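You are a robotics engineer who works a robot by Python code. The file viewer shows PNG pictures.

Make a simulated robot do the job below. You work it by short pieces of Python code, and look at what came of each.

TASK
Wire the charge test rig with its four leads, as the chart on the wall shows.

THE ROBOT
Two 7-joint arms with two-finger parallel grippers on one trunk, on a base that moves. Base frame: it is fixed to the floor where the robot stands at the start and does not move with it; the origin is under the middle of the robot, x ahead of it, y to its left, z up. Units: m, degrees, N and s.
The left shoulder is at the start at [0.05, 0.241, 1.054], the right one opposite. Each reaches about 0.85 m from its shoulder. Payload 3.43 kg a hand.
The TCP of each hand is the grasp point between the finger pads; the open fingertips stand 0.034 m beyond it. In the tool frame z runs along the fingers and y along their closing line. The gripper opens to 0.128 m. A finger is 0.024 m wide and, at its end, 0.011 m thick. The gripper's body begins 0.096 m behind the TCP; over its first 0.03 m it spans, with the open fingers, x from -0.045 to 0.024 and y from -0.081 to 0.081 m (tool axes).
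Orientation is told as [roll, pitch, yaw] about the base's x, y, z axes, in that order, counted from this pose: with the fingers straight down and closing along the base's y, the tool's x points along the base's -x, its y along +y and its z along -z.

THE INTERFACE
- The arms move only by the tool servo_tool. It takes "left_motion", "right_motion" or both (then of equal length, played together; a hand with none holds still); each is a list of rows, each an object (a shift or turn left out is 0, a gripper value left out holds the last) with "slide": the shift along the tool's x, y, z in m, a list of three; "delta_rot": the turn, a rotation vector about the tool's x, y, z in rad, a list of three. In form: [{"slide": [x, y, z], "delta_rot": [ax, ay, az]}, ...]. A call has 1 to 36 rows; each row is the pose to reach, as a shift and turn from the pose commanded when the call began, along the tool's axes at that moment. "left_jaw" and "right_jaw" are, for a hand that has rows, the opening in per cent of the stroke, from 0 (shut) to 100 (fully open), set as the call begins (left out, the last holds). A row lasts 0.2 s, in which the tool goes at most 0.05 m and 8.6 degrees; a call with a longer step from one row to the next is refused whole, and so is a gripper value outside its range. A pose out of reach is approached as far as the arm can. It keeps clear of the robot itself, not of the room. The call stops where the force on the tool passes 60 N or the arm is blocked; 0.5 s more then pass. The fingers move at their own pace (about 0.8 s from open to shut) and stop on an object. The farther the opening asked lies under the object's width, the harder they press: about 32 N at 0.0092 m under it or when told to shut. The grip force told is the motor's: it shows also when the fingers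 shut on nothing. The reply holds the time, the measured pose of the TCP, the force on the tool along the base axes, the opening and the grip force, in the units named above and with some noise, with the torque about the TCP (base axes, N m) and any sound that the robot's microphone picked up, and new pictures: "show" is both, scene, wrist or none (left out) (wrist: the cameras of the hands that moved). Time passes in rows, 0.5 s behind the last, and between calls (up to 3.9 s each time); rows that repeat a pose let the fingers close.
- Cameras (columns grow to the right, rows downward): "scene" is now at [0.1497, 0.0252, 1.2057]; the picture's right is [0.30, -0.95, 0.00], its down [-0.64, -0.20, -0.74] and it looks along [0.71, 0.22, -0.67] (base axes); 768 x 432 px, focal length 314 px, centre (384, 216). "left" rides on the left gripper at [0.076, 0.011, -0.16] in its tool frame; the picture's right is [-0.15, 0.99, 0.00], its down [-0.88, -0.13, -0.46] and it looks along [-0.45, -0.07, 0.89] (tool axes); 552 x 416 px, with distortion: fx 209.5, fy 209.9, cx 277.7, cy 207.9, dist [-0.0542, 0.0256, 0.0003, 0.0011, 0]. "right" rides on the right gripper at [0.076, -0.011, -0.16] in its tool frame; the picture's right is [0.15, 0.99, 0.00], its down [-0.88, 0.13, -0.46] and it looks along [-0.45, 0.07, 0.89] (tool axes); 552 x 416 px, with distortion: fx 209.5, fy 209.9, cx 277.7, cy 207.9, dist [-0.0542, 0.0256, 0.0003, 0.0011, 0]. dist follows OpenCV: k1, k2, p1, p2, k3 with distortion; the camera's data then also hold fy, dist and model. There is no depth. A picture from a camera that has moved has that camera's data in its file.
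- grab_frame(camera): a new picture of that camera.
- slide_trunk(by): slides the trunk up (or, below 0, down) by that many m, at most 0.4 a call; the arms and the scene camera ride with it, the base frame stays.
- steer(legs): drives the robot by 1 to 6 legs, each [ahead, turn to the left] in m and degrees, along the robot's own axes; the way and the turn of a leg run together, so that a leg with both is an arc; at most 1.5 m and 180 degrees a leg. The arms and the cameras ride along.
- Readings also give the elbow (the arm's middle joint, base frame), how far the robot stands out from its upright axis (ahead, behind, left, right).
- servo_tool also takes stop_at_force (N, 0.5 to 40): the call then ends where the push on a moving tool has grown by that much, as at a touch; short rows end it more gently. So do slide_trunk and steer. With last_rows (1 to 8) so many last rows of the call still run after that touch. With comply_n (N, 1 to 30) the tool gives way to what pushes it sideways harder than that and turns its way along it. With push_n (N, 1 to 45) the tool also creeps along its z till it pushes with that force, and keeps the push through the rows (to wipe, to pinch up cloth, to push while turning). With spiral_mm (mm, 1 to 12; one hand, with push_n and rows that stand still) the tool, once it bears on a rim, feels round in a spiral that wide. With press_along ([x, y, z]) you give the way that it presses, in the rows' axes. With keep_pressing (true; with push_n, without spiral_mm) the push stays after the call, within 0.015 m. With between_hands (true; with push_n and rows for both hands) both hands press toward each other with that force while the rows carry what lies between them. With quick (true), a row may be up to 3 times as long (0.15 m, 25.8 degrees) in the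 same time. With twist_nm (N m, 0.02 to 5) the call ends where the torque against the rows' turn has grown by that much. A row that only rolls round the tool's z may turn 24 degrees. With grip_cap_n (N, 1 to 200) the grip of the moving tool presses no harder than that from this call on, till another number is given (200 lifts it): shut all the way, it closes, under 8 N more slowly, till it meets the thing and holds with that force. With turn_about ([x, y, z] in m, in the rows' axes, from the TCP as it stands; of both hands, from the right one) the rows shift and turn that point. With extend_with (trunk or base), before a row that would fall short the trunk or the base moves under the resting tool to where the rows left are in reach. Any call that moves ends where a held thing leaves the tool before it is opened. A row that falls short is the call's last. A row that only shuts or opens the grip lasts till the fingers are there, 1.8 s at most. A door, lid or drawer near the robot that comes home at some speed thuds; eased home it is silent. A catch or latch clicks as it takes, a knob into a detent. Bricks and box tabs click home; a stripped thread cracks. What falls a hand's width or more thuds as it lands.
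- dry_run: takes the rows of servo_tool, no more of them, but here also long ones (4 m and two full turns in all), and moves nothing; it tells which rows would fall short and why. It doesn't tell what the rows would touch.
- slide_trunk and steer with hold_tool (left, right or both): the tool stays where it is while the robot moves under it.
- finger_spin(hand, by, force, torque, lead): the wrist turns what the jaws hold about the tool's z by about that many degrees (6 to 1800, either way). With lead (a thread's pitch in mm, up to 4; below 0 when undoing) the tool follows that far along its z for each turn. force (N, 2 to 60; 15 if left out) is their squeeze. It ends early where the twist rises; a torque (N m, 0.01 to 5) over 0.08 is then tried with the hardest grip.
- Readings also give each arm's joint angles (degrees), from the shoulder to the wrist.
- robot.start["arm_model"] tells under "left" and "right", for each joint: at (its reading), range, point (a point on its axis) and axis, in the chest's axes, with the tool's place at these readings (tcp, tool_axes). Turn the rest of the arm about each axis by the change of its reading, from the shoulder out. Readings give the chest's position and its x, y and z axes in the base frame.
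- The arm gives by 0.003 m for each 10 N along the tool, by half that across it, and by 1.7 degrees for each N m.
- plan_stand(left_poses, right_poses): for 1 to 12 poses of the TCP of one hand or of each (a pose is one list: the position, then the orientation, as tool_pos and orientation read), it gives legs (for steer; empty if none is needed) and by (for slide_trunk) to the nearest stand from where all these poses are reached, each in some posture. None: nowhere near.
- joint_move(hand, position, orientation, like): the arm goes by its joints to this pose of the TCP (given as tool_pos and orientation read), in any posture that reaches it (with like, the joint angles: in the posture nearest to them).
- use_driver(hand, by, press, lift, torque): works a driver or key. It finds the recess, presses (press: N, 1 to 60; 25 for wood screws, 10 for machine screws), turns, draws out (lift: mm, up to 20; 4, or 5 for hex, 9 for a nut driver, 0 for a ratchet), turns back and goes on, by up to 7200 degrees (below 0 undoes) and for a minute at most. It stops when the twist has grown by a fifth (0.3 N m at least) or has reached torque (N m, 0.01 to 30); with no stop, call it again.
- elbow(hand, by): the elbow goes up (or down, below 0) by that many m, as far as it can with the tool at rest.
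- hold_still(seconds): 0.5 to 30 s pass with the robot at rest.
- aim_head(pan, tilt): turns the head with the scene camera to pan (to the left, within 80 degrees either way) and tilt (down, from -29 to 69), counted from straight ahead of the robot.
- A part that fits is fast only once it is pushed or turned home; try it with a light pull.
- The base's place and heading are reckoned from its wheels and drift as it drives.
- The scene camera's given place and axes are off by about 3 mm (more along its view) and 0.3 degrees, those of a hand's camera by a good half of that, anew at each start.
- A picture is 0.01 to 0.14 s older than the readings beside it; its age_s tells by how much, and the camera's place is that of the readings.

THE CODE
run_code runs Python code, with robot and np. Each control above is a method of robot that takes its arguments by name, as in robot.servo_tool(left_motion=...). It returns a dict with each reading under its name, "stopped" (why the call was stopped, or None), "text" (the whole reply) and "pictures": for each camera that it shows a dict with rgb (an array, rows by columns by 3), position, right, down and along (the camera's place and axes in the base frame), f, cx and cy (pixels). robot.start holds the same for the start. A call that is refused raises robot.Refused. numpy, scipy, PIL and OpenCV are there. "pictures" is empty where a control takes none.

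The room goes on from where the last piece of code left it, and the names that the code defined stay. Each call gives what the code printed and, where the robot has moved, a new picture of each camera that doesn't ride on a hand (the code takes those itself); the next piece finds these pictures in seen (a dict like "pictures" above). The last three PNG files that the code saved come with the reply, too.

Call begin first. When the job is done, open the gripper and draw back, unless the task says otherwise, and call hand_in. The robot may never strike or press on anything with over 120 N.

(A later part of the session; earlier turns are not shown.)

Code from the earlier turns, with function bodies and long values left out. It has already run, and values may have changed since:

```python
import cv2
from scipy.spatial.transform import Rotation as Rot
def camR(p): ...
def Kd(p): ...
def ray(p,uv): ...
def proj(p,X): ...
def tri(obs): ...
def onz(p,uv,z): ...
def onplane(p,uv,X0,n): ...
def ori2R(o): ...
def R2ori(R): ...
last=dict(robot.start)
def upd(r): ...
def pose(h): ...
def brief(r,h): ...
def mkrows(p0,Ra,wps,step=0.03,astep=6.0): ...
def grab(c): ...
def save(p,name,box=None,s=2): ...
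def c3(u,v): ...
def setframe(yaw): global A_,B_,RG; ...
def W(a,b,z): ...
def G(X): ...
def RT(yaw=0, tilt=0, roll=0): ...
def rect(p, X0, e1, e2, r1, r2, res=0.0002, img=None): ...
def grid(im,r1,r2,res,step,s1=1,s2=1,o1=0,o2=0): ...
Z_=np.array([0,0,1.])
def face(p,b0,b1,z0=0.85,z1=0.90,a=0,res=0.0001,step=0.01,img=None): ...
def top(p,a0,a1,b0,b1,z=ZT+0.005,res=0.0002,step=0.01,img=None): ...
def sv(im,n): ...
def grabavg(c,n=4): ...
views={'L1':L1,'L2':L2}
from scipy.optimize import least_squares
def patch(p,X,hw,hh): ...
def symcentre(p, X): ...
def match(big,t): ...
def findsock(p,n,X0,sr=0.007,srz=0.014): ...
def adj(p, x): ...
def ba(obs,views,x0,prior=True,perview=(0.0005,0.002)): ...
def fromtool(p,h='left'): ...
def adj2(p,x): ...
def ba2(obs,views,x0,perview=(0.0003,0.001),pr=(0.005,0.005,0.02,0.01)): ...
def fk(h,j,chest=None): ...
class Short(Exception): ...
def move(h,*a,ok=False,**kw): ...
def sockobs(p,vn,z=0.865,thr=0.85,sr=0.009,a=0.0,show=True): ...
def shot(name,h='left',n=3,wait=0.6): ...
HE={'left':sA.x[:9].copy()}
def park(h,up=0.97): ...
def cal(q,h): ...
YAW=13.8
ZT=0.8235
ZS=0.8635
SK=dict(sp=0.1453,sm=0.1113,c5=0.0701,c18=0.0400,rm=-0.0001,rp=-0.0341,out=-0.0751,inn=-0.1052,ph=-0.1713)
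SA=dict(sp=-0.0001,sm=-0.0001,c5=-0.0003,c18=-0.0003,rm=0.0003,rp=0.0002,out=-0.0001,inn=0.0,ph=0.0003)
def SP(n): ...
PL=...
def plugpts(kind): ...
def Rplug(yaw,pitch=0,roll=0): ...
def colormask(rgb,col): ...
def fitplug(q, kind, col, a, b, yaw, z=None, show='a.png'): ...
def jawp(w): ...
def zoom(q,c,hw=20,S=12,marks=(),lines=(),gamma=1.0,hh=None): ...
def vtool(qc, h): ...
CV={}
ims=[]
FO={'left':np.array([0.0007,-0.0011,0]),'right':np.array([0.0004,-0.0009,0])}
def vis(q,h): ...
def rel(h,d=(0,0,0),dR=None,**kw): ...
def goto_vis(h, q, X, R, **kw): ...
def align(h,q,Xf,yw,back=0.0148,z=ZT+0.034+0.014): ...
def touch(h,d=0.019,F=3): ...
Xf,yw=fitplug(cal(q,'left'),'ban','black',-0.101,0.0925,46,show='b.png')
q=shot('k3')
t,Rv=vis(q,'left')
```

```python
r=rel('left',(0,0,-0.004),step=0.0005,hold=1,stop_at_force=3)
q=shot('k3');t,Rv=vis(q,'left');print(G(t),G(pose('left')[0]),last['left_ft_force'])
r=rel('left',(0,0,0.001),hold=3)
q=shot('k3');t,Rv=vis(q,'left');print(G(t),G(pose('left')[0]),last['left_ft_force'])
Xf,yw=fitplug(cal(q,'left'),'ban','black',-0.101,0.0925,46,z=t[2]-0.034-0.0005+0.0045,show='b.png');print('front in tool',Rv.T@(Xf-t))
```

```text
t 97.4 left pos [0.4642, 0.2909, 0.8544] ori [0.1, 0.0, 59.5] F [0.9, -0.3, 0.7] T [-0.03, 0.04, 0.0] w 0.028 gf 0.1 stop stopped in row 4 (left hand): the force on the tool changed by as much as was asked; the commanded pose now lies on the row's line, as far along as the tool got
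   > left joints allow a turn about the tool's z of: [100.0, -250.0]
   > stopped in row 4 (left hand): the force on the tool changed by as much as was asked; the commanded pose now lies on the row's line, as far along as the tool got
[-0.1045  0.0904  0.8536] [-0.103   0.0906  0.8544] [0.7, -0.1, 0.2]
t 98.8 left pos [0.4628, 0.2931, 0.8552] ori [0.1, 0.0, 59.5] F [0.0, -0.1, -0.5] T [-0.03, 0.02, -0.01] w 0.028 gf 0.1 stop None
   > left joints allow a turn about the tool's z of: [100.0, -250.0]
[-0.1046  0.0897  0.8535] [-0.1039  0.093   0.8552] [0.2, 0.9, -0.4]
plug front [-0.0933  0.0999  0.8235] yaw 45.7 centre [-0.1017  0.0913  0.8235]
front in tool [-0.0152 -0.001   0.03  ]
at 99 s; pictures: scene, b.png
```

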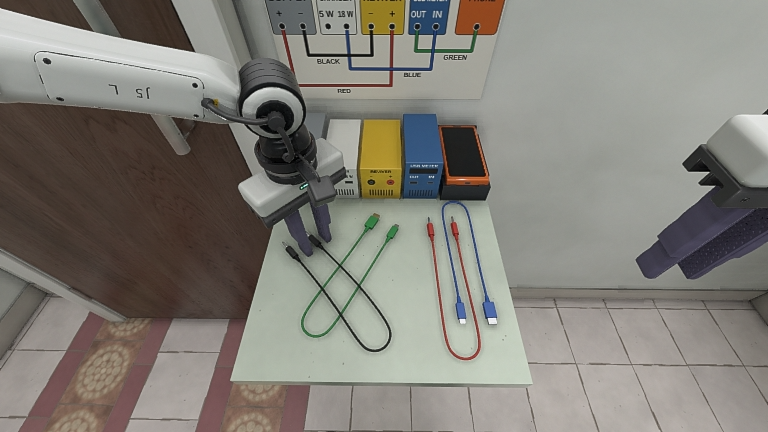

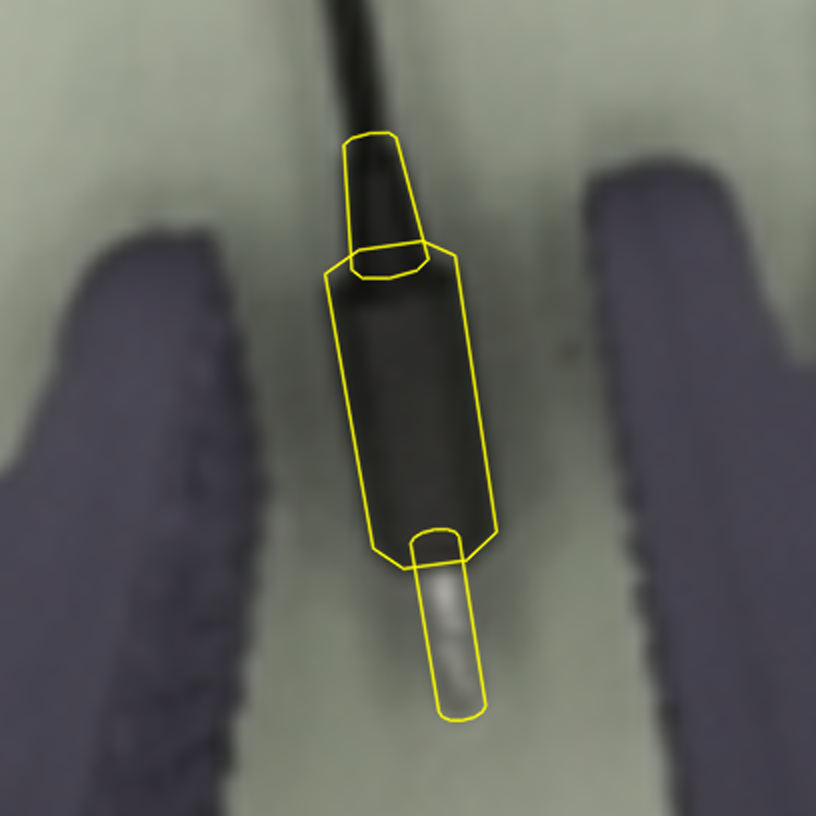

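```python
def jaw(h,w,n=5,**kw):
    r=upd(robot.servo_tool(**{h+'_motion':[{'slide':[0,0,0]}]*n,h+'_jaw':float(jawp(w))},**kw));brief(r,h);return r
_brief=brief
def brief(r,h):
    print('t',r['time_s'],h,'G',G(r[h+'_tool_pos']),'ori',r[h+'_orientation'],'F',r[h+'_ft_force'],'T',r[h+'_torque'],'w',r[h+'_width'],'gf',r[h+'_finger_force'])
    known=('time_s','left_','right_','trunk travel','robot x','stands out','chest','head pan','left joints allow','right joints allow')
    for l in r['text'].split('\n'):
        if l and not l.startswith(known): print('   >',l[:260])
jaw('left',0.0)
q0=shot('k4')
rel('left',(0,0,0.04),step=0.008)
q=shot('k5')
sv(np.hstack([zoom(q0,(276,190),36,10,gamma=0.7,hh=44),zoom(q,(276,190),36,10,gamma=0.7,hh=44)]),'a.png')
save(q,'b.png',s=2)
```

```text
t 101.0 left G [-0.1039  0.093   0.8551] ori [0.1, 0.0, 59.5] F [0.1, -0.1, 0.0] T [-0.01, 0.01, 0.03] w 0.0101 gf 31.4
t 103.1 left G [-0.1026  0.0932  0.8947] ori [0.1, 0.0, 59.5] F [-0.5, 0.0, -0.2] T [-0.02, 0.02, -0.01] w 0.0101 gf 31.6
at 104 s; pictures: scene, a.png, b.png
```

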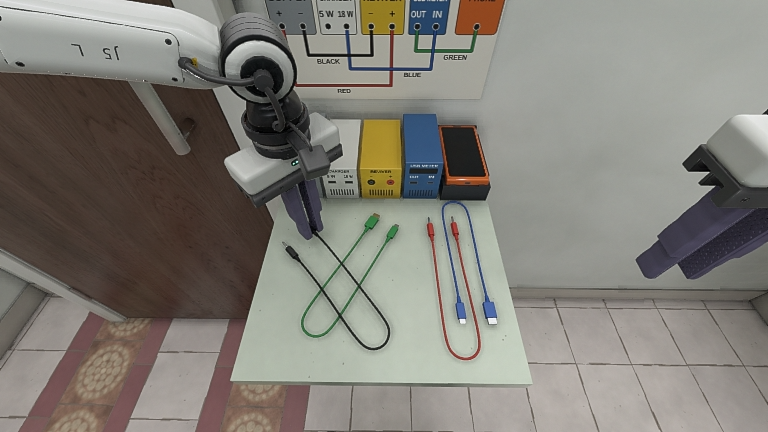

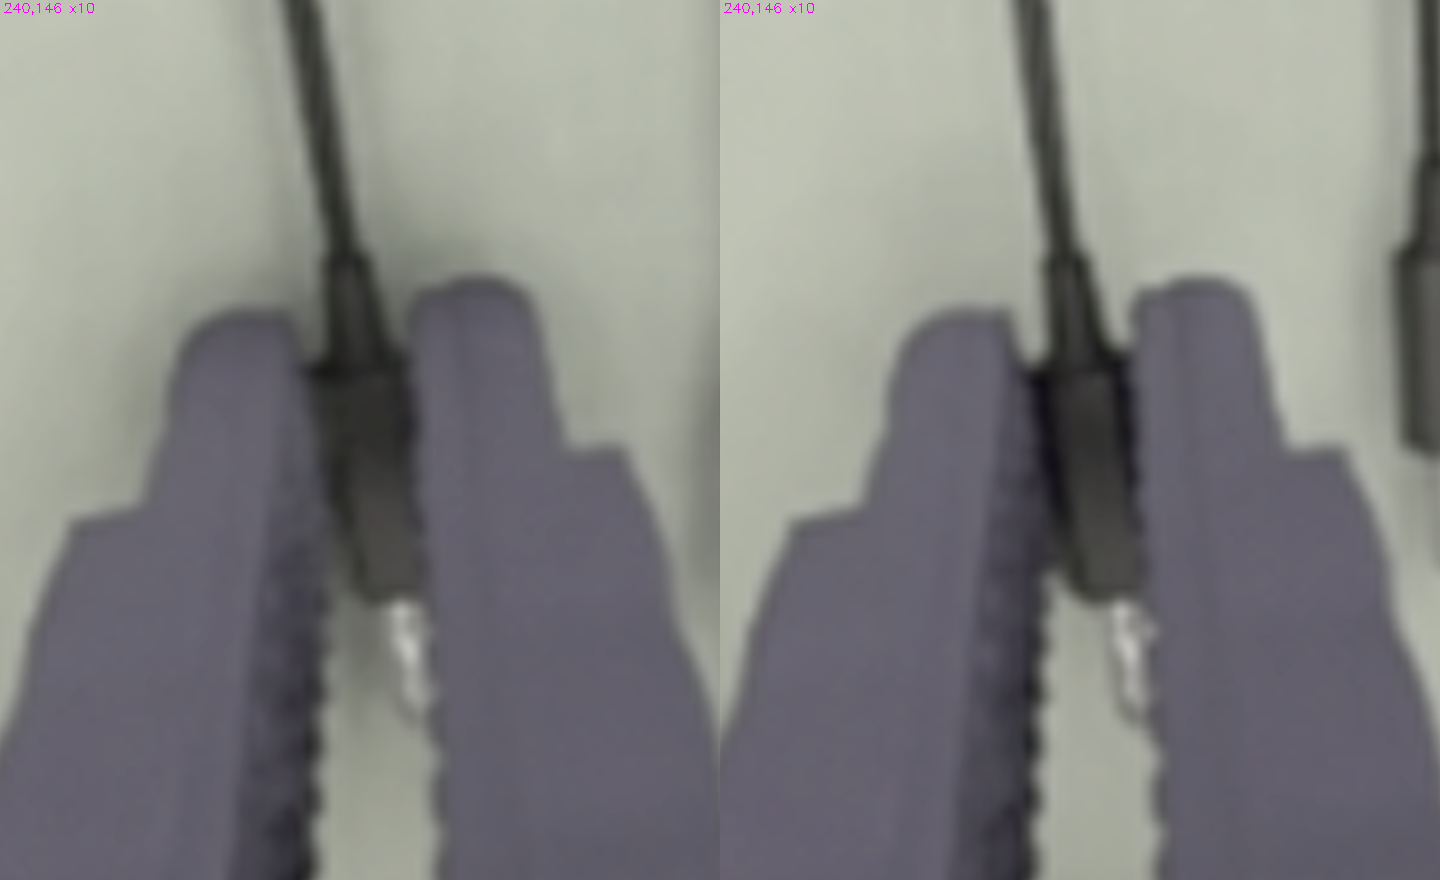

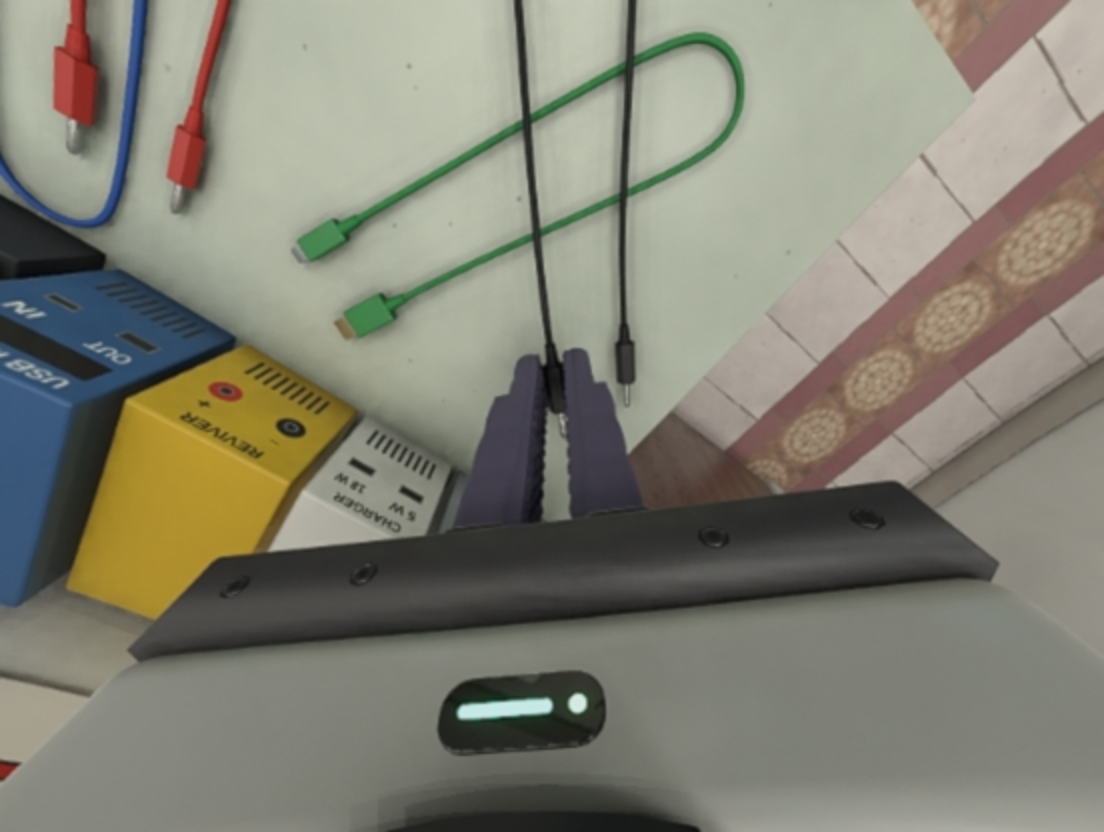

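```python
def overview(name='a.png'):
    q=grabavg('scene',2);sv(top(q,-0.34,0.02,-0.26,0.21,res=0.0004,step=0.02,z=ZT+0.004),name);return q
move('left',W(-0.07,0.056,0.885),RT(5,0),step=0.01,astep=4)
r=move('left',W(-0.07,0.056,0.853),RT(5,0),step=0.002,hold=0,stop_at_force=3)
jaw('left',0.022)
rel('left',(0,0,0.045),step=0.012)
move('left',W(-0.123,0.125,0.895),RT(45,0),jaw=jawp(0.028))
q=shot('k6');Xf,yw=fitplug(cal(q,'left'),'ban','black',-0.123,0.125,45,z=0.8255,show='b.png');save(q,'a.png',s=2)
```

```text
t 106.2 left G [-0.0712  0.0535  0.8858] ori [-0.1, 0.3, 19.2] F [0.3, -0.7, -0.5] T [-0.01, 0.02, 0.0] w 0.0101 gf 32.2
t 110.3 left G [-0.0714  0.0582  0.8549] ori [-0.2, -0.4, 18.9] F [0.8, -0.4, 0.6] T [0.0, 0.0, -0.03] w 0.0101 gf 31.6
   > stopped in row 17 (left hand): the force on the tool changed by as much as was asked; the commanded pose now lies on the row's line, as far along as the tool got
t 111.7 left G [-0.0714  0.0582  0.855 ] ori [-0.2, -0.4, 18.9] F [0.1, 0.8, -0.3] T [0.02, 0.0, 0.01] w 0.022 gf 0.0
t 112.9 left G [-0.0709  0.0555  0.9004] ori [-0.2, -0.4, 18.9] F [0.5, 0.9, -0.1] T [0.03, -0.03, -0.02] w 0.022 gf 0.0
t 114.6 left G [-0.1209  0.1274  0.8956] ori [0.3, 0.2, 58.7] F [-1.2, 1.1, -0.1] T [0.0, 0.0, 0.02] w 0.0281 gf 0.0
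plug front [-0.1158  0.1348  0.8255] yaw 43.8 centre [-0.1245  0.1265  0.8255]
at 115 s; pictures: scene, b.png, a.png
```

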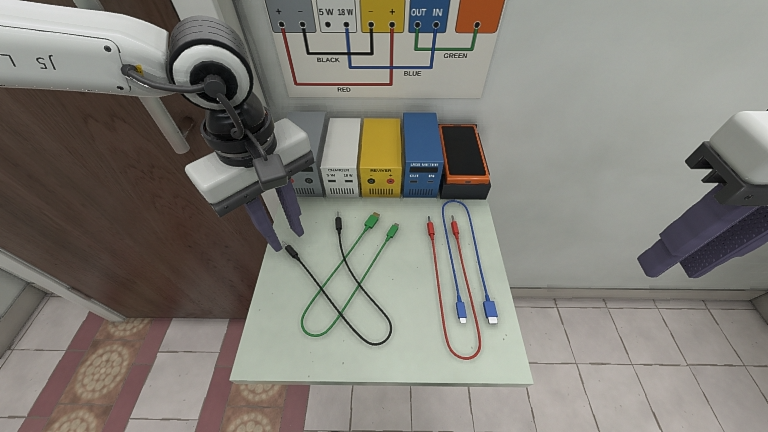

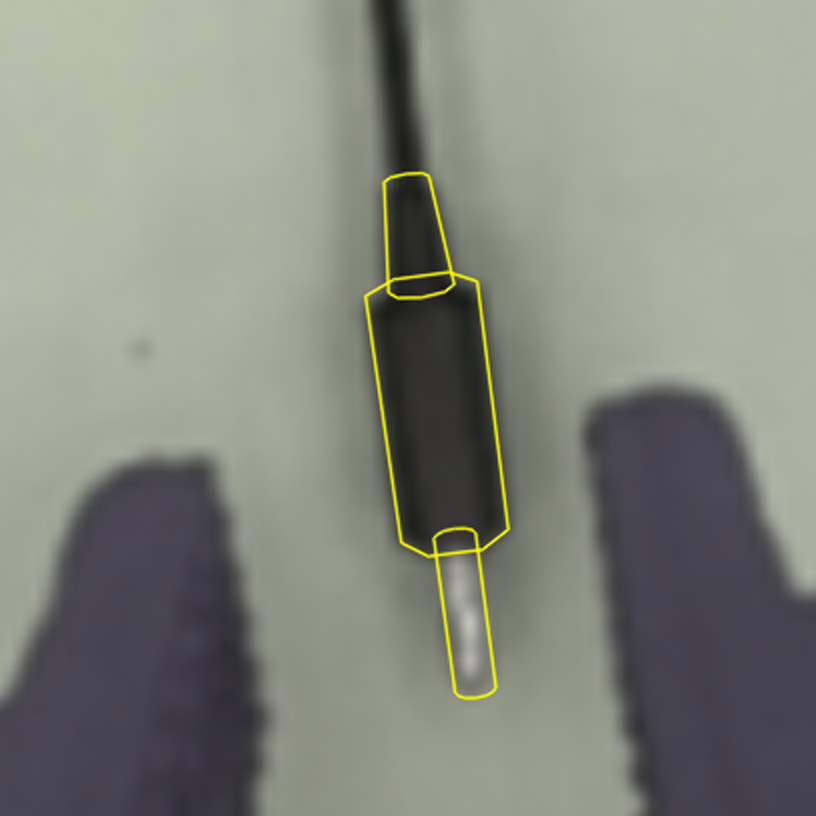

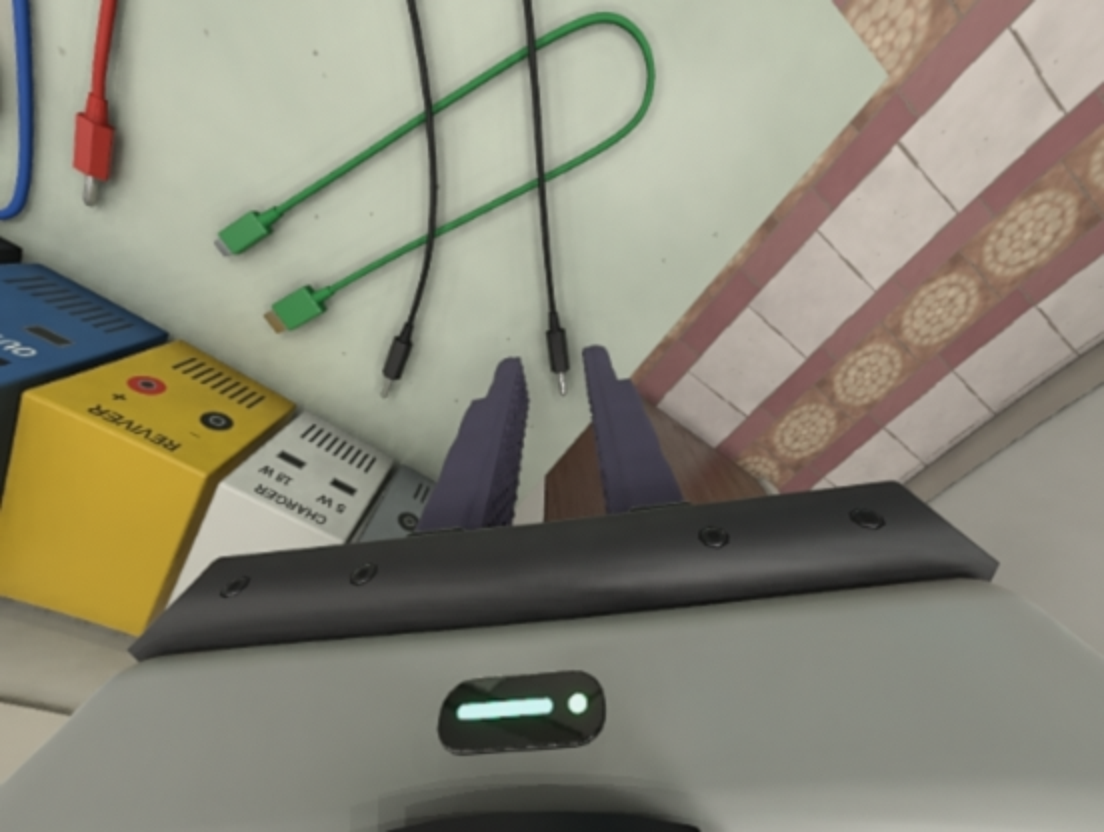

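```python
ZT=0.8205
def rpose(h): return np.array(last[h+'_tool_pos'],float),ori2R(last[h+'_orientation'])
EST={h:rpose(h) for h in('left','right')}
def pose(h): return EST[h][0].copy(),EST[h][1].copy()
def move(h,p=None,R=None,jaw=None,step=0.03,astep=6.0,hold=1,wps=None,dry=False,quiet=False,ok=False,**kw):
    p0,Ra=pose(h)
    if wps is None: wps=[(p0 if p is None else np.array(p,float),Ra if R is None else R)]
    rows=mkrows(p0,Ra,wps,step,astep);rows+=[rows[-1]]*hold
    if dry:
        r=robot.dry_run(**{h+'_motion':rows[:36]});print(r['text']);return r
    assert len(rows)<=36,len(rows)
    a={h+'_motion':rows}
    if jaw is not None:a[h+'_jaw']=float(jaw)
    r=upd(robot.servo_tool(**a,**kw))
    pr,Rr_=rpose(h);pt,Rt=wps[-1];short='out of reach' in r['text']
    if short or r['stopped'] or 'push_n' in kw or 'comply_n' in kw:
        if len(wps)==1 and not short and 'push_n' not in kw and 'comply_n' not in kw and np.linalg.norm(pt-p0)>1e-5:
            u=(pt-p0)/np.linalg.norm(pt-p0);pt=p0+u*((pr-p0)@u)
        else: pt=pr
        if np.linalg.norm(Rot.from_matrix(Rt.T@Rr_).as_rotvec())>np.radians(1.0): Rt=Rr_
    g=0.25 if np.linalg.norm(pr-pt)<0.006 else 1.0
    EST[h]=(pt+g*(pr-pt),Rt@Rot.from_rotvec(g*Rot.from_matrix(Rt.T@Rr_).as_rotvec()).as_matrix())
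    if not quiet or short or r['stopped']: brief(r,h)
    if not ok and(short or(r['stopped'] and 'stop_at_force' not in kw and 'push_n' not in kw)): raise Short(r['text'][-400:])
    return r
def plug_in_tool(q,h,kind,col,Xf,yw,ztip=None,show='b.png'):
    t,Rv=vis(q,h);d=PL[kind]
    c=G(Xf-Rplug(yw)[:,0]*d['L']/2)
    z=None if ztip is None else t[2]-0.034-ztip+d['h']/2
    Xf,yw=fitplug(cal(q,h),kind,col,c[0],c[1],yw,z=z,show=show)
    f=Rv.T@(Xf-t);dy=(yw+YAW-R2ori(Rv)[2]+180)%360-180
    print('  front in tool',f,'dyaw %.1f'%dy);return Xf,yw,f,dy
def approach(h,kind,col,Xf,yw,q,back=0.0148):
    align(h,q,Xf,yw,back,z=ZT+0.034+0.012)
    q=shot('tmp',h);Xf,yw,f,dy=plug_in_tool(q,h,kind,col,Xf,yw)
    r=rel(h,(0,0,-0.017),step=0.0008,hold=0,stop_at_force=3)
    return Xf,yw
Xf,yw=approach('left','ban','black',Xf,yw,q)
rel('left',(0,0,0.0008))
q=shot('tmp');Xf,yw,f,dy=plug_in_tool(q,'left','ban','black',Xf,yw,ztip=0.0008)
```

```text
plug front [-0.1161  0.1334  0.825 ] yaw 43.8 centre [-0.1248  0.1251  0.825 ]
  front in tool [-0.0151  0.      0.042 ] dyaw -0.0
t 121.5 left G [-0.1271  0.1246  0.8534] ori [0.0, 0.0, 57.6] F [-0.2, 0.6, 0.3] T [-0.02, -0.03, -0.03] w 0.0281 gf 0.0
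   > stopped in row 20 (left hand): the force on the tool changed by as much as was asked; the commanded pose now lies on the row's line, as far along as the tool got
t 122.1 left G [-0.1275  0.1255  0.8562] ori [0.1, -0.1, 57.6] F [0.1, 0.2, 0.3] T [-0.03, -0.03, 0.0] w 0.0281 gf 0.1
plug front [-0.1157  0.1353  0.8242] yaw 43.6 centre [-0.1244  0.127   0.8242]
  front in tool [-0.0163 -0.0009  0.0303] dyaw -0.3
at 123 s; pictures: scene, b.png
```

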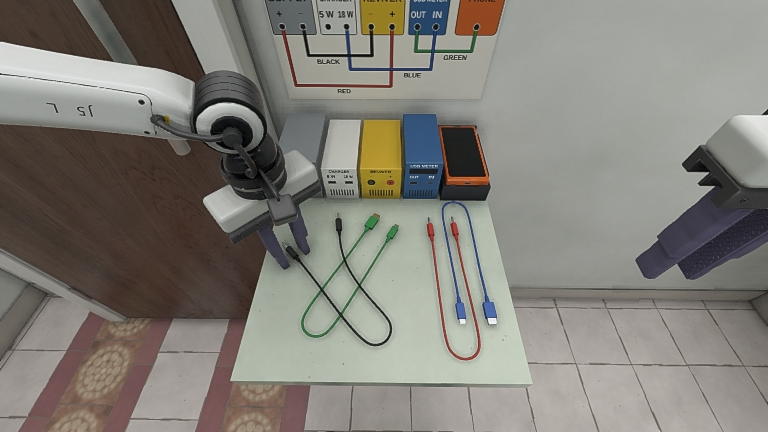

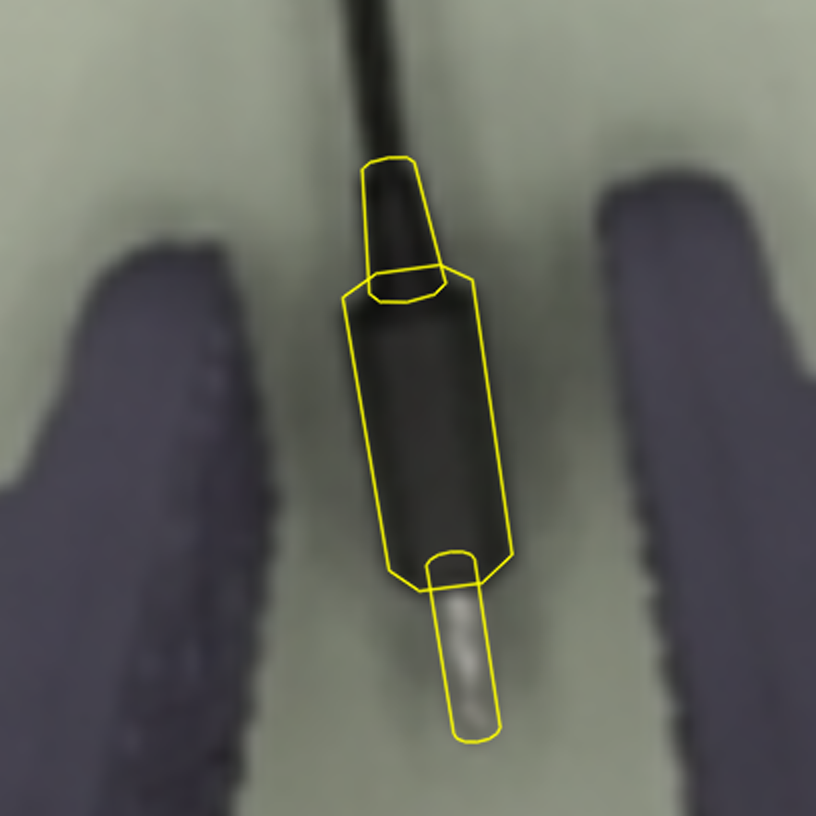

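```python
jaw('left',0.0)
HELD={'left':dict(kind='ban',col='black',f=np.array([f[0],0,f[2]]))}
def prepose(h,n,gap=0.006):
    H=HELD[h];R=RT(0,0);tip=H['f']+np.array([-PL[H['kind']]['pin'],0,0])+FO[h]
    return SP(n)-A_*gap-R@tip,R
rel('left',(0,0,0.035),step=0.01)
move('left',*prepose('left','sm',0.008),step=0.012,astep=4)
def campose(h,C,yaw,tilt):
    R=RT(yaw,tilt);return W(*C)-R@CV[h][0],R
for yaw,tilt in((20,88),(30,88),(20,78)):
    p_,R_=campose('right',(-0.11,-0.085,0.905),yaw,tilt);print(G(p_))
    move('right',wps=[(p_+np.array([0,0,0.04])-A_*0.08-B_*0.05,R_),(p_,R_)],dry=True)
```

```text
t 124.3 left G [-0.1275  0.1256  0.8562] ori [0.1, -0.1, 57.6] F [-0.9, 0.4, 0.2] T [-0.02, -0.01, -0.03] w 0.0101 gf 32.1
t 125.5 left G [-0.1253  0.1253  0.8906] ori [0.1, 0.0, 57.6] F [-0.4, 0.1, 0.3] T [0.01, 0.0, 0.02] w 0.0101 gf 32.1
t 128.2 left G [-0.0393  0.1125  0.8929] ori [0.0, -0.1, 13.8] F [-0.8, -0.1, 0.2] T [0.04, -0.01, 0.0] w 0.0101 gf 31.9
[ 0.0366 -0.0178  0.9752]
right hand would fall short: row 6, 7, 8, 9, 10, 11, 12, 13, 14, 15, 16, 17, 18, 19, 20, 21 (row 6: joint 4 at its end (1 is at the shoulder); short by 0.019 m and 6.0 degrees; another posture of the arm reaches the last pose; with extend_with the robot looks for a place from which the rows are in reach)
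[0.0227 0.0066 0.9752]
right hand would fall short: row 5, 6, 7, 8, 9, 10, 11, 12, 13, 14, 15, 16, 17, 18, 19, 20, 21 (row 5: joint 4 at its end (1 is at the shoulder); short by 0.003 m and 1.0 degrees; another posture of the arm reaches the last pose; with extend_with the robot looks for a place from which the rows are in reach)
[ 0.0458 -0.0145  0.9462]
right hand would fall short: row 7, 8, 9, 10, 11, 12, 13, 14, 15, 16, 17, 18, 19 (row 7: joint 4 at its end (1 is at the shoulder); short by 0.022 m and 6.0 degrees; another posture of the arm reaches the last pose; with extend_with the robot looks for a place from which the rows are in reach)
at 128 s; pictures: scene
```

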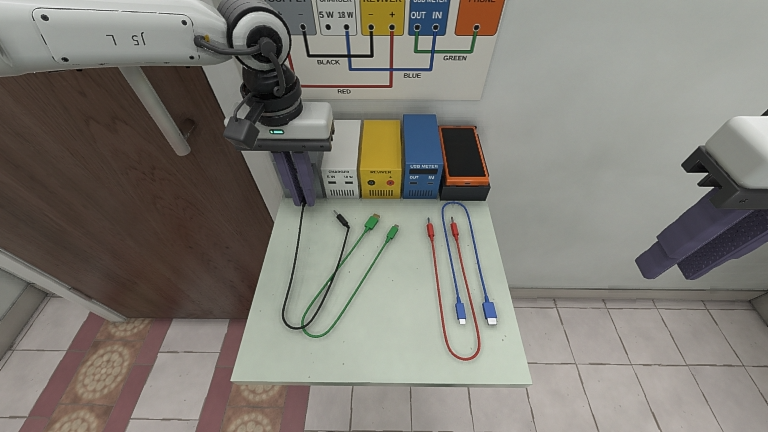

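```python
qs=overview('a.png')
q=shot('k7');save(q,'b.png',s=2.5)
```

```text
at 129 s; pictures: scene, a.png, b.png
```

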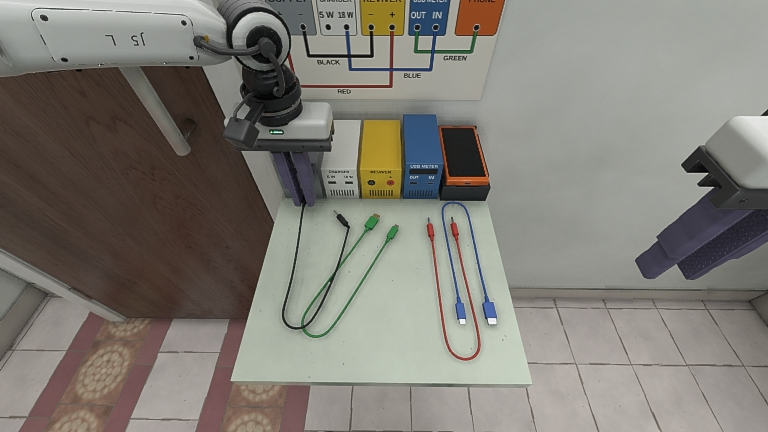

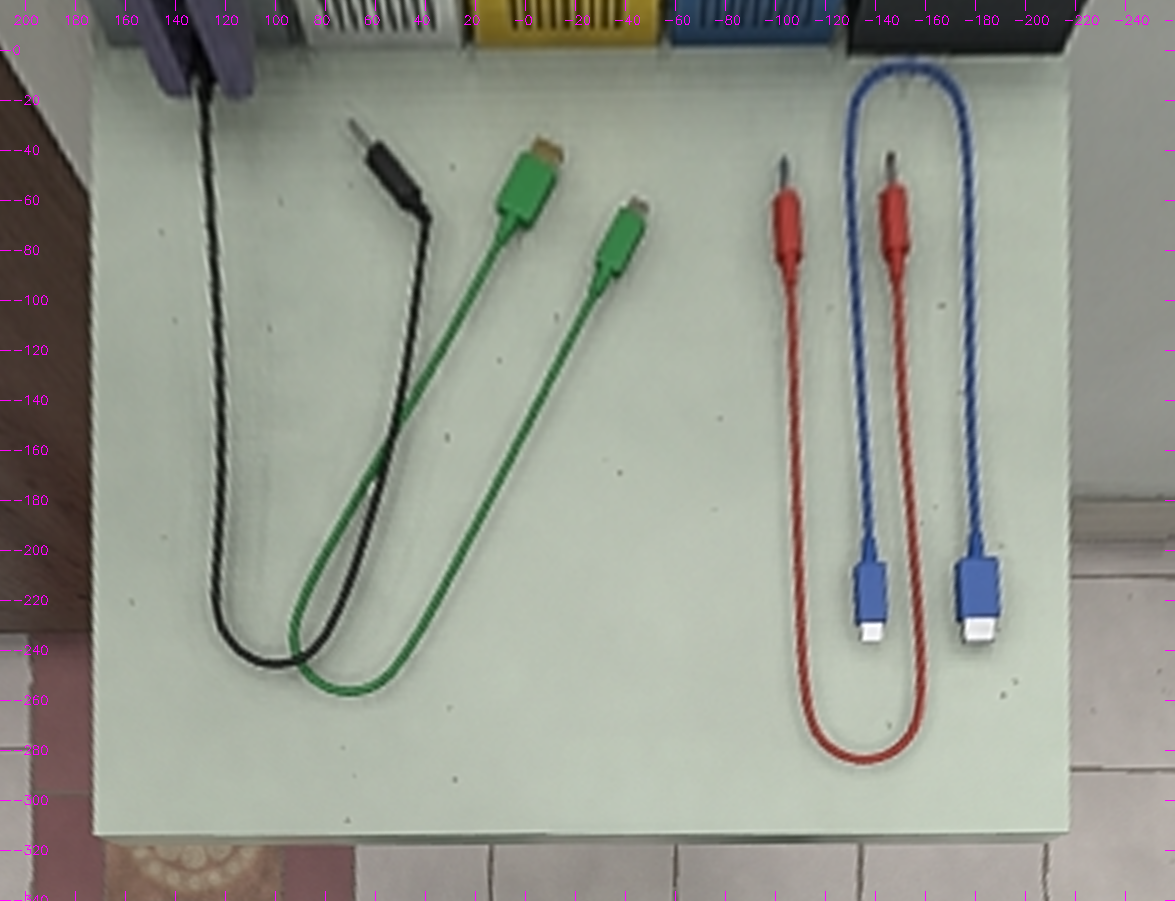

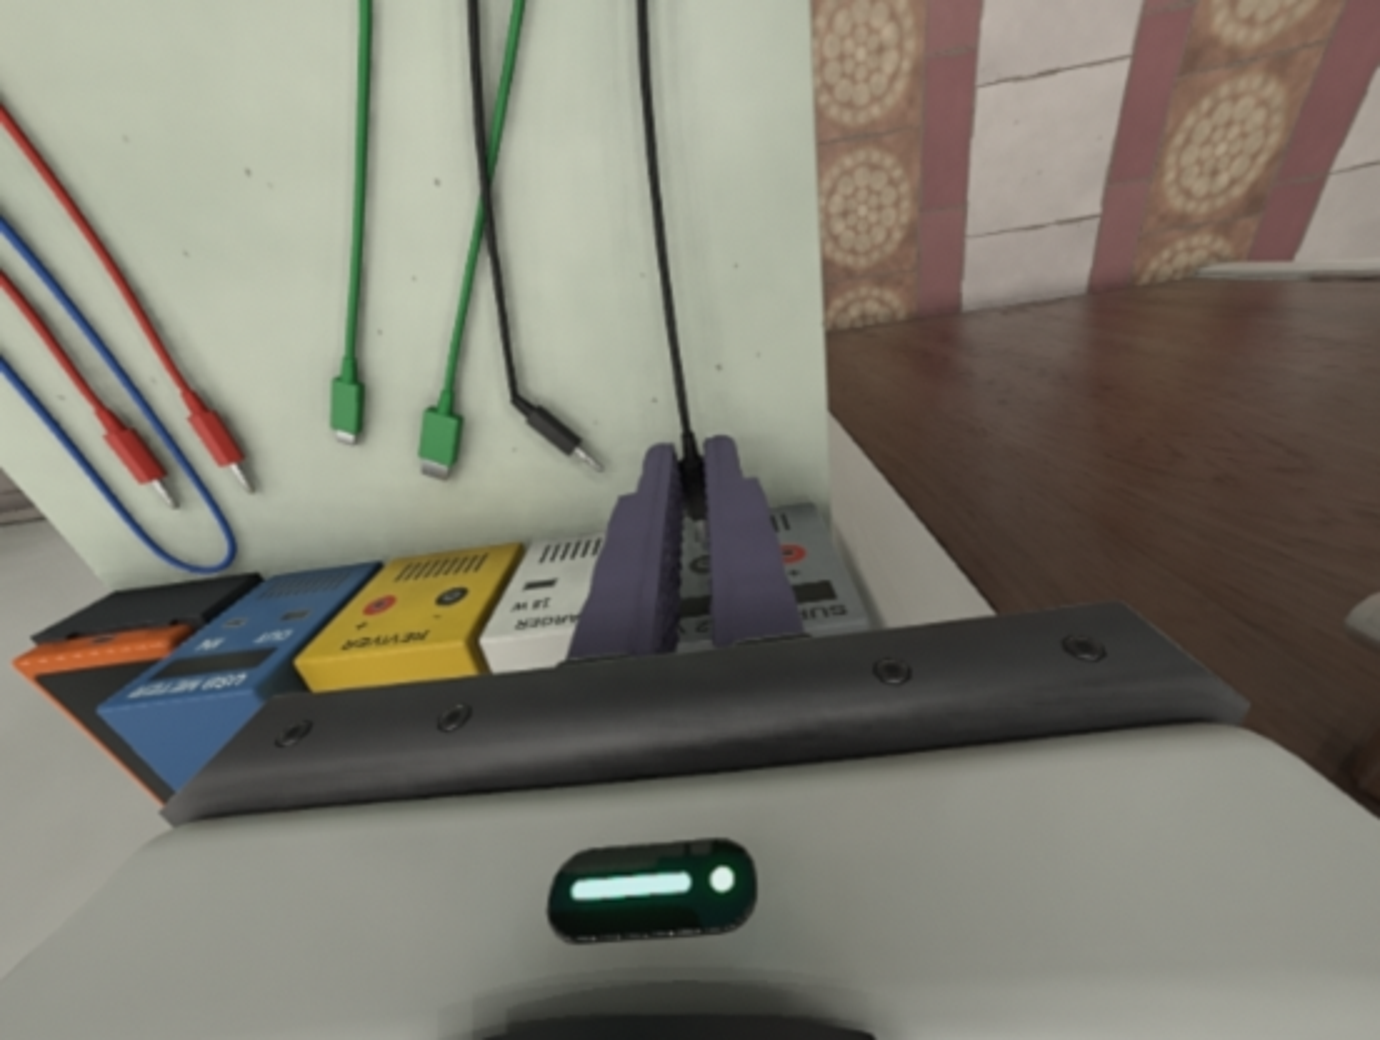

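```python
p_,R_=campose('right',(-0.11,-0.095,0.905),25,88)
wp=[(W(-0.05,-0.2,1.03),RT(10,35)),(p_+np.array([0,0,0.03])-B_*0.04,R_),(p_,R_)]
r=move('right',wps=wp,dry=True)
if 'every row' in r['text']:
    move('right',wps=wp,jaw=50);print(last['right_joint angles'],G(last['right_elbow']))
    qr=shot('side1','right');save(qr,'a.png',s=2.5)
```

```text
right hand would fall short: row 15, 16, 17, 18, 19, 20, 21 (row 15: joint 5 at its end (1 is at the shoulder); short by 0.012 m and 4.0 degrees; another posture of the arm reaches the last pose; with extend_with the robot looks for a place from which the rows are in reach)
at 129 s; pictures: scene
```

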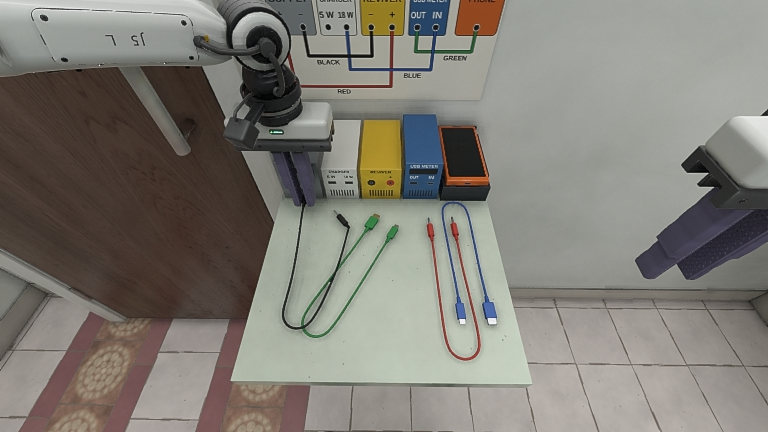

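```python
for tilt,z in((74,0.93),(70,0.94),(65,0.955)):
    p_,R_=campose('right',(-0.11,-0.095,z),25,tilt);print(G(p_))
    wp=[(W(-0.05,-0.2,1.03),RT(10,35)),(p_+np.array([0,0,0.03])-B_*0.04,R_),(p_,R_)]
    r=move('right',wps=wp,dry=True)
    if 'every row' in r['text']:
        move('right',wps=wp,jaw=50);print(last['right_joint angles'],G(last['right_elbow']))
        qr=shot('side1','right');save(qr,'a.png',s=2.5);break
```

```text
[ 0.0413 -0.0102  0.9592]
right hand would fall short: row 14, 15, 16, 17, 18 (row 14: joint 5 at its end (1 is at the shoulder); short by 0.006 m and 1.0 degrees; another posture of the arm reaches the last pose; with extend_with the robot looks for a place from which the rows are in reach)
[ 0.0427 -0.0095  0.9571]
right hand would fall short: row 15, 16, 17, 18 (row 15: joint 5 at its end (1 is at the shoulder); short by 0.014 m and 3.0 degrees; another posture of the arm reaches the last pose; with extend_with the robot looks for a place from which the rows are in reach)
[ 0.0435 -0.0091  0.9568]
every row is in reach
t 132.8 right G [ 0.0425 -0.0087  0.9555] ori [0.0, -64.9, 39.1] F [0.0, 0.0, -0.2] T [-0.01, 0.03, -0.03] w 0.0639 gf 0.1
[96.6, 24.4, -112.5, 109.5, -164.0, 54.6, -81.8] [-0.1923 -0.3769  1.1628]
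at 133 s; pictures: scene, a.png
```

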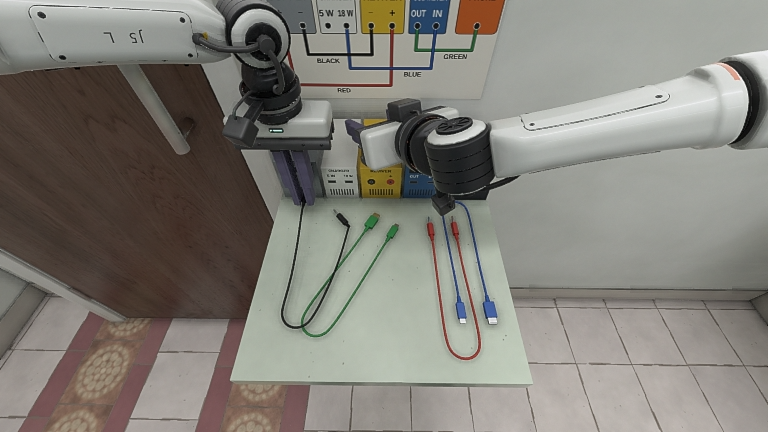

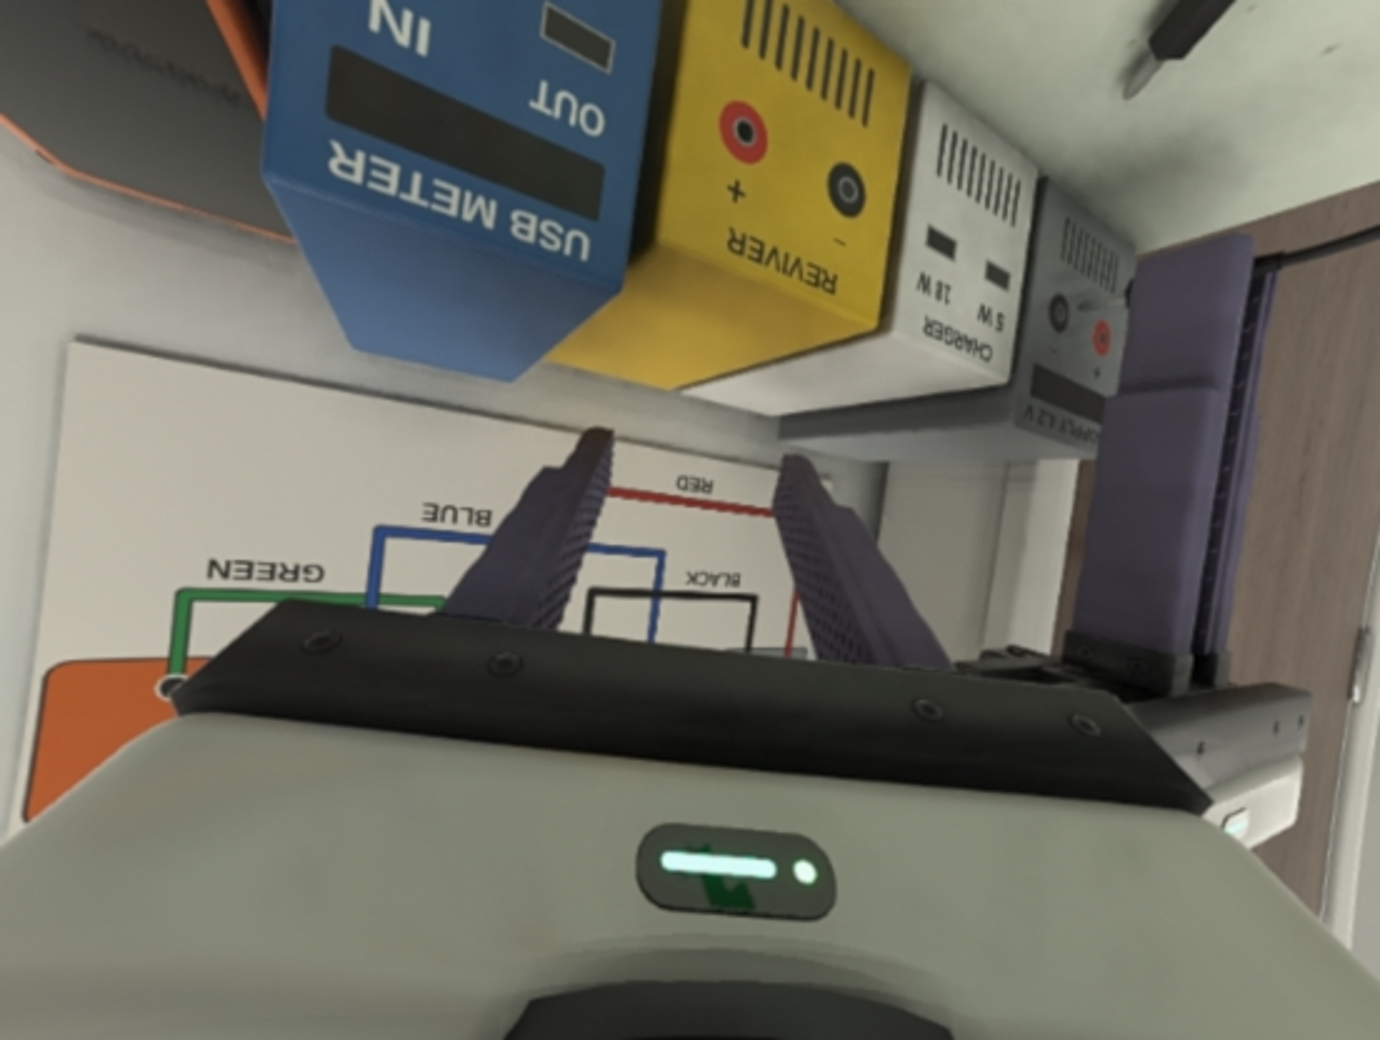

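```python
def refine(q,h,skip=(),thr=0.88,sp=0.001,sr=0.003,verbose=True):
    qc=cal(q,h) if h in HE else q
    if h in HE and 'tool' in q:
        # blend with the smoothed tool pose
        t,R=q['tool'];c,Rc=CV[h];qt=dict(qc);qt['position']=0.4*qc['position']+0.6*(t+R@c)
        Rn=Rot.from_matrix(np.array([camR(qc),R@Rc])).mean([0.4,0.6]).as_matrix();qt['right'],qt['down'],qt['along']=Rn.T;qc=qt
    ob=[]
    for n in SK:
        if n in skip: continue
        X,s=findsock(qc,n,SP(n),sr=0.004,srz=0.008 if h in HE else 0.014)
        if X is not None and s>thr: ob.append((n,proj(qc,X),s))
    if not ob: print('no sockets');return qc
    Ps=np.array([SP(o[0]) for o in ob]);uv=np.array([o[1] for o in ob])
    f=lambda x: np.r_[((np.atleast_2d(proj(adj(qc,x),Ps))-uv)/0.15).ravel(),x[:3]/sp,x[3:]/sr]
    s=least_squares(f,np.zeros(6),x_scale=1e-3,loss='soft_l1',f_scale=2)
    qq=adj(qc,s.x)
    if verbose: print(h,'sockets',[o[0] for o in ob],'corr mm',np.round((qq['position']-qc['position'])@RG*1e3,1),'deg',np.round(np.degrees(s.x[3:]),2),'res',np.round(np.abs(s.fun[:-6]).max()*0.15,2))
    return qq
def sideview(qq,n,db=0.0,res=0.00008,a=(-0.06,0.012),dz=0.014,gamma=0.6):
    X=SP(n)+B_*db;r1=a;r2=(-dz,dz)
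    im=rect(qq,X,A_,-Z_,r1,r2,res);im=np.clip(255*(im/255.)**gamma,0,255).astype(np.uint8)
    im=grid(im,r1,r2,res,0.005,1,-1);c=int(round(dz/res));cv2.line(im,(0,c),(im.shape[1],c),(255,255,0),1)
    c0=int(round(-a[0]/res));cv2.line(im,(c0,0),(c0,im.shape[0]),(255,255,0),1);return im
def topview(qq,n,dz=0.0,res=0.00008,a=(-0.06,0.012),db=0.014,gamma=0.6):
    X=SP(n)+Z_*dz;r1=a;r2=(-db,db)
    im=rect(qq,X,A_,-B_,r1,r2,res);im=np.clip(255*(im/255.)**gamma,0,255).astype(np.uint8)
    im=grid(im,r1,r2,res,0.005,1,-1);c=int(round(db/res));cv2.line(im,(0,c),(im.shape[1],c),(255,255,0),1)
    c0=int(round(-a[0]/res));cv2.line(im,(c0,0),(c0,im.shape[0]),(255,255,0),1);return im
def heldpred(qq,h,n):
    t,R=vtool(qq,h);H=HELD[h];tip=t+R@(FO[h]+H['f']+np.array([-PL[H['kind']]['pin'],0,0]))
    e=(tip-SP(n))@RG;print('predicted tip vs socket (a,b,z) mm',np.round(e*1e3,1),'ori',np.round(R2ori(R)-[0,0,YAW],2));return e
ql=shot('tmp','left');qql=refine(ql,'left',skip=('sm',));e=heldpred(qql,'left','sm')
qqr=refine(qr,'right')
sv(np.vstack([sideview(qqr,'sm'),topview(qql,'sm')]),'a.png')
```

```text
left sockets ['c18', 'rm', 'rp'] corr mm [0.3 0.4 0.4] deg [-0.06 -0.   -0.09] res 0.06
predicted tip vs socket (a,b,z) mm [-7.5  0.4 -0.3] ori [-0.06 -0.12  0.03]
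right sockets ['sp', 'sm', 'c5', 'c18', 'rm', 'rp'] corr mm [ 0.3 -0.  -0.6] deg [ 0.04  0.16 -0.06] res 0.15
at 134 s; pictures: scene, a.png
```

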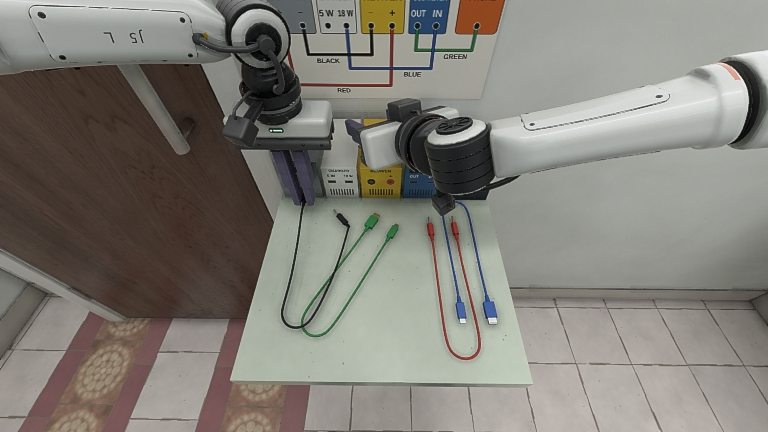

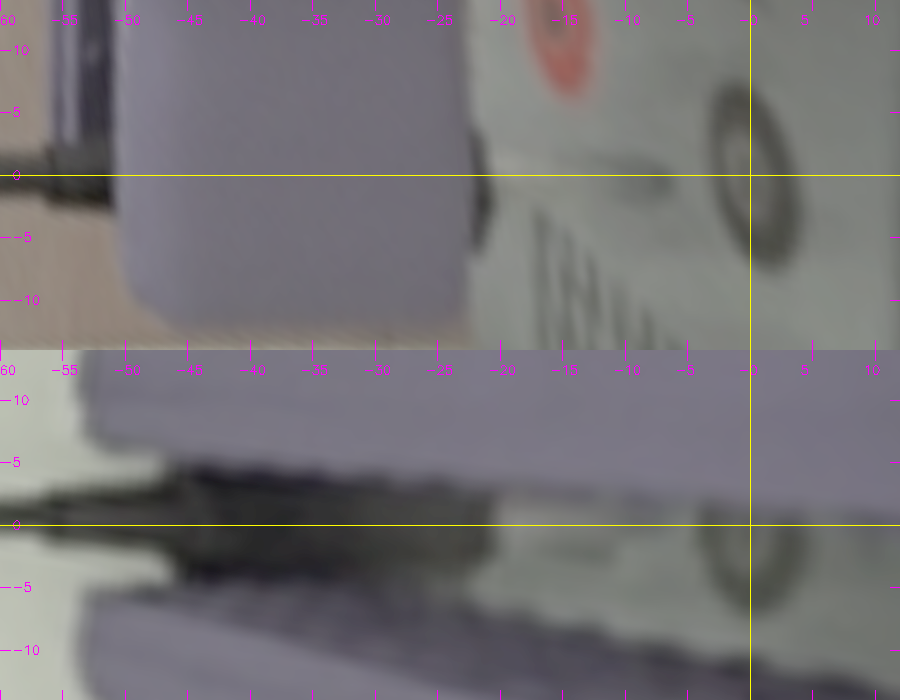

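```python
rel('left',(0.004,-0.0004,0.0004),step=0.002)
pa=pose('left')[0]
r=rel('left',(0.021,0,0),step=0.001,hold=0,stop_at_force=5)
print('went',(pose('left')[0]-pa)@RG)
def look(h,n,side=True):
    o='right' if h=='left' else 'left'
    ql=shot('tmp',h);qql=refine(ql,h,skip=(n,)+tuple(DONE));e=heldpred(qql,h,n);ims=[topview(qql,n)]
    print('F rig',np.array(last[h+'_ft_force'])@RG,'T rig',np.array(last[h+'_torque'])@RG)
    if side:
        qr=shot('tmp2',o,wait=0);qqr=refine(qr,o,skip=(n,)+tuple(DONE));ims=[sideview(qqr,n)]+ims
    sv(np.vstack(ims),'a.png');return e
DONE=[]
e=look('left','sm')
```

```text
t 134.9 left G [-0.0353  0.1119  0.8935] ori [0.0, -0.1, 13.7] F [0.0, 0.2, -0.7] T [-0.01, -0.02, -0.01] w 0.0101 gf 31.8
t 137.9 left G [-0.0277  0.1123  0.8941] ori [0.0, -0.2, 13.8] F [1.8, 0.9, -0.1] T [0.02, -0.03, -0.01] w 0.0101 gf 32.0
   > stopped in row 12 (left hand): the force on the tool changed by as much as was asked; the commanded pose now lies on the row's line, as far along as the tool got
went [0.0078 0.0001 0.0001]
left sockets ['c18', 'rm', 'ph'] corr mm [0.9 0.6 0.7] deg [-0.13 -0.05 -0.04] res 0.09
predicted tip vs socket (a,b,z) mm [ 5.2 -0.1  1. ] ori [-0.11 -0.27 -0.04]
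F rig [ 2.2285  0.6883 -0.3   ] T rig [-0.0506 -0.0802  0.    ]
right sockets ['c5', 'c18', 'rm', 'rp'] corr mm [ 0.1  0.  -0.5] deg [ 0.06  0.09 -0.09] res 0.17
at 138 s; pictures: scene, a.png
```

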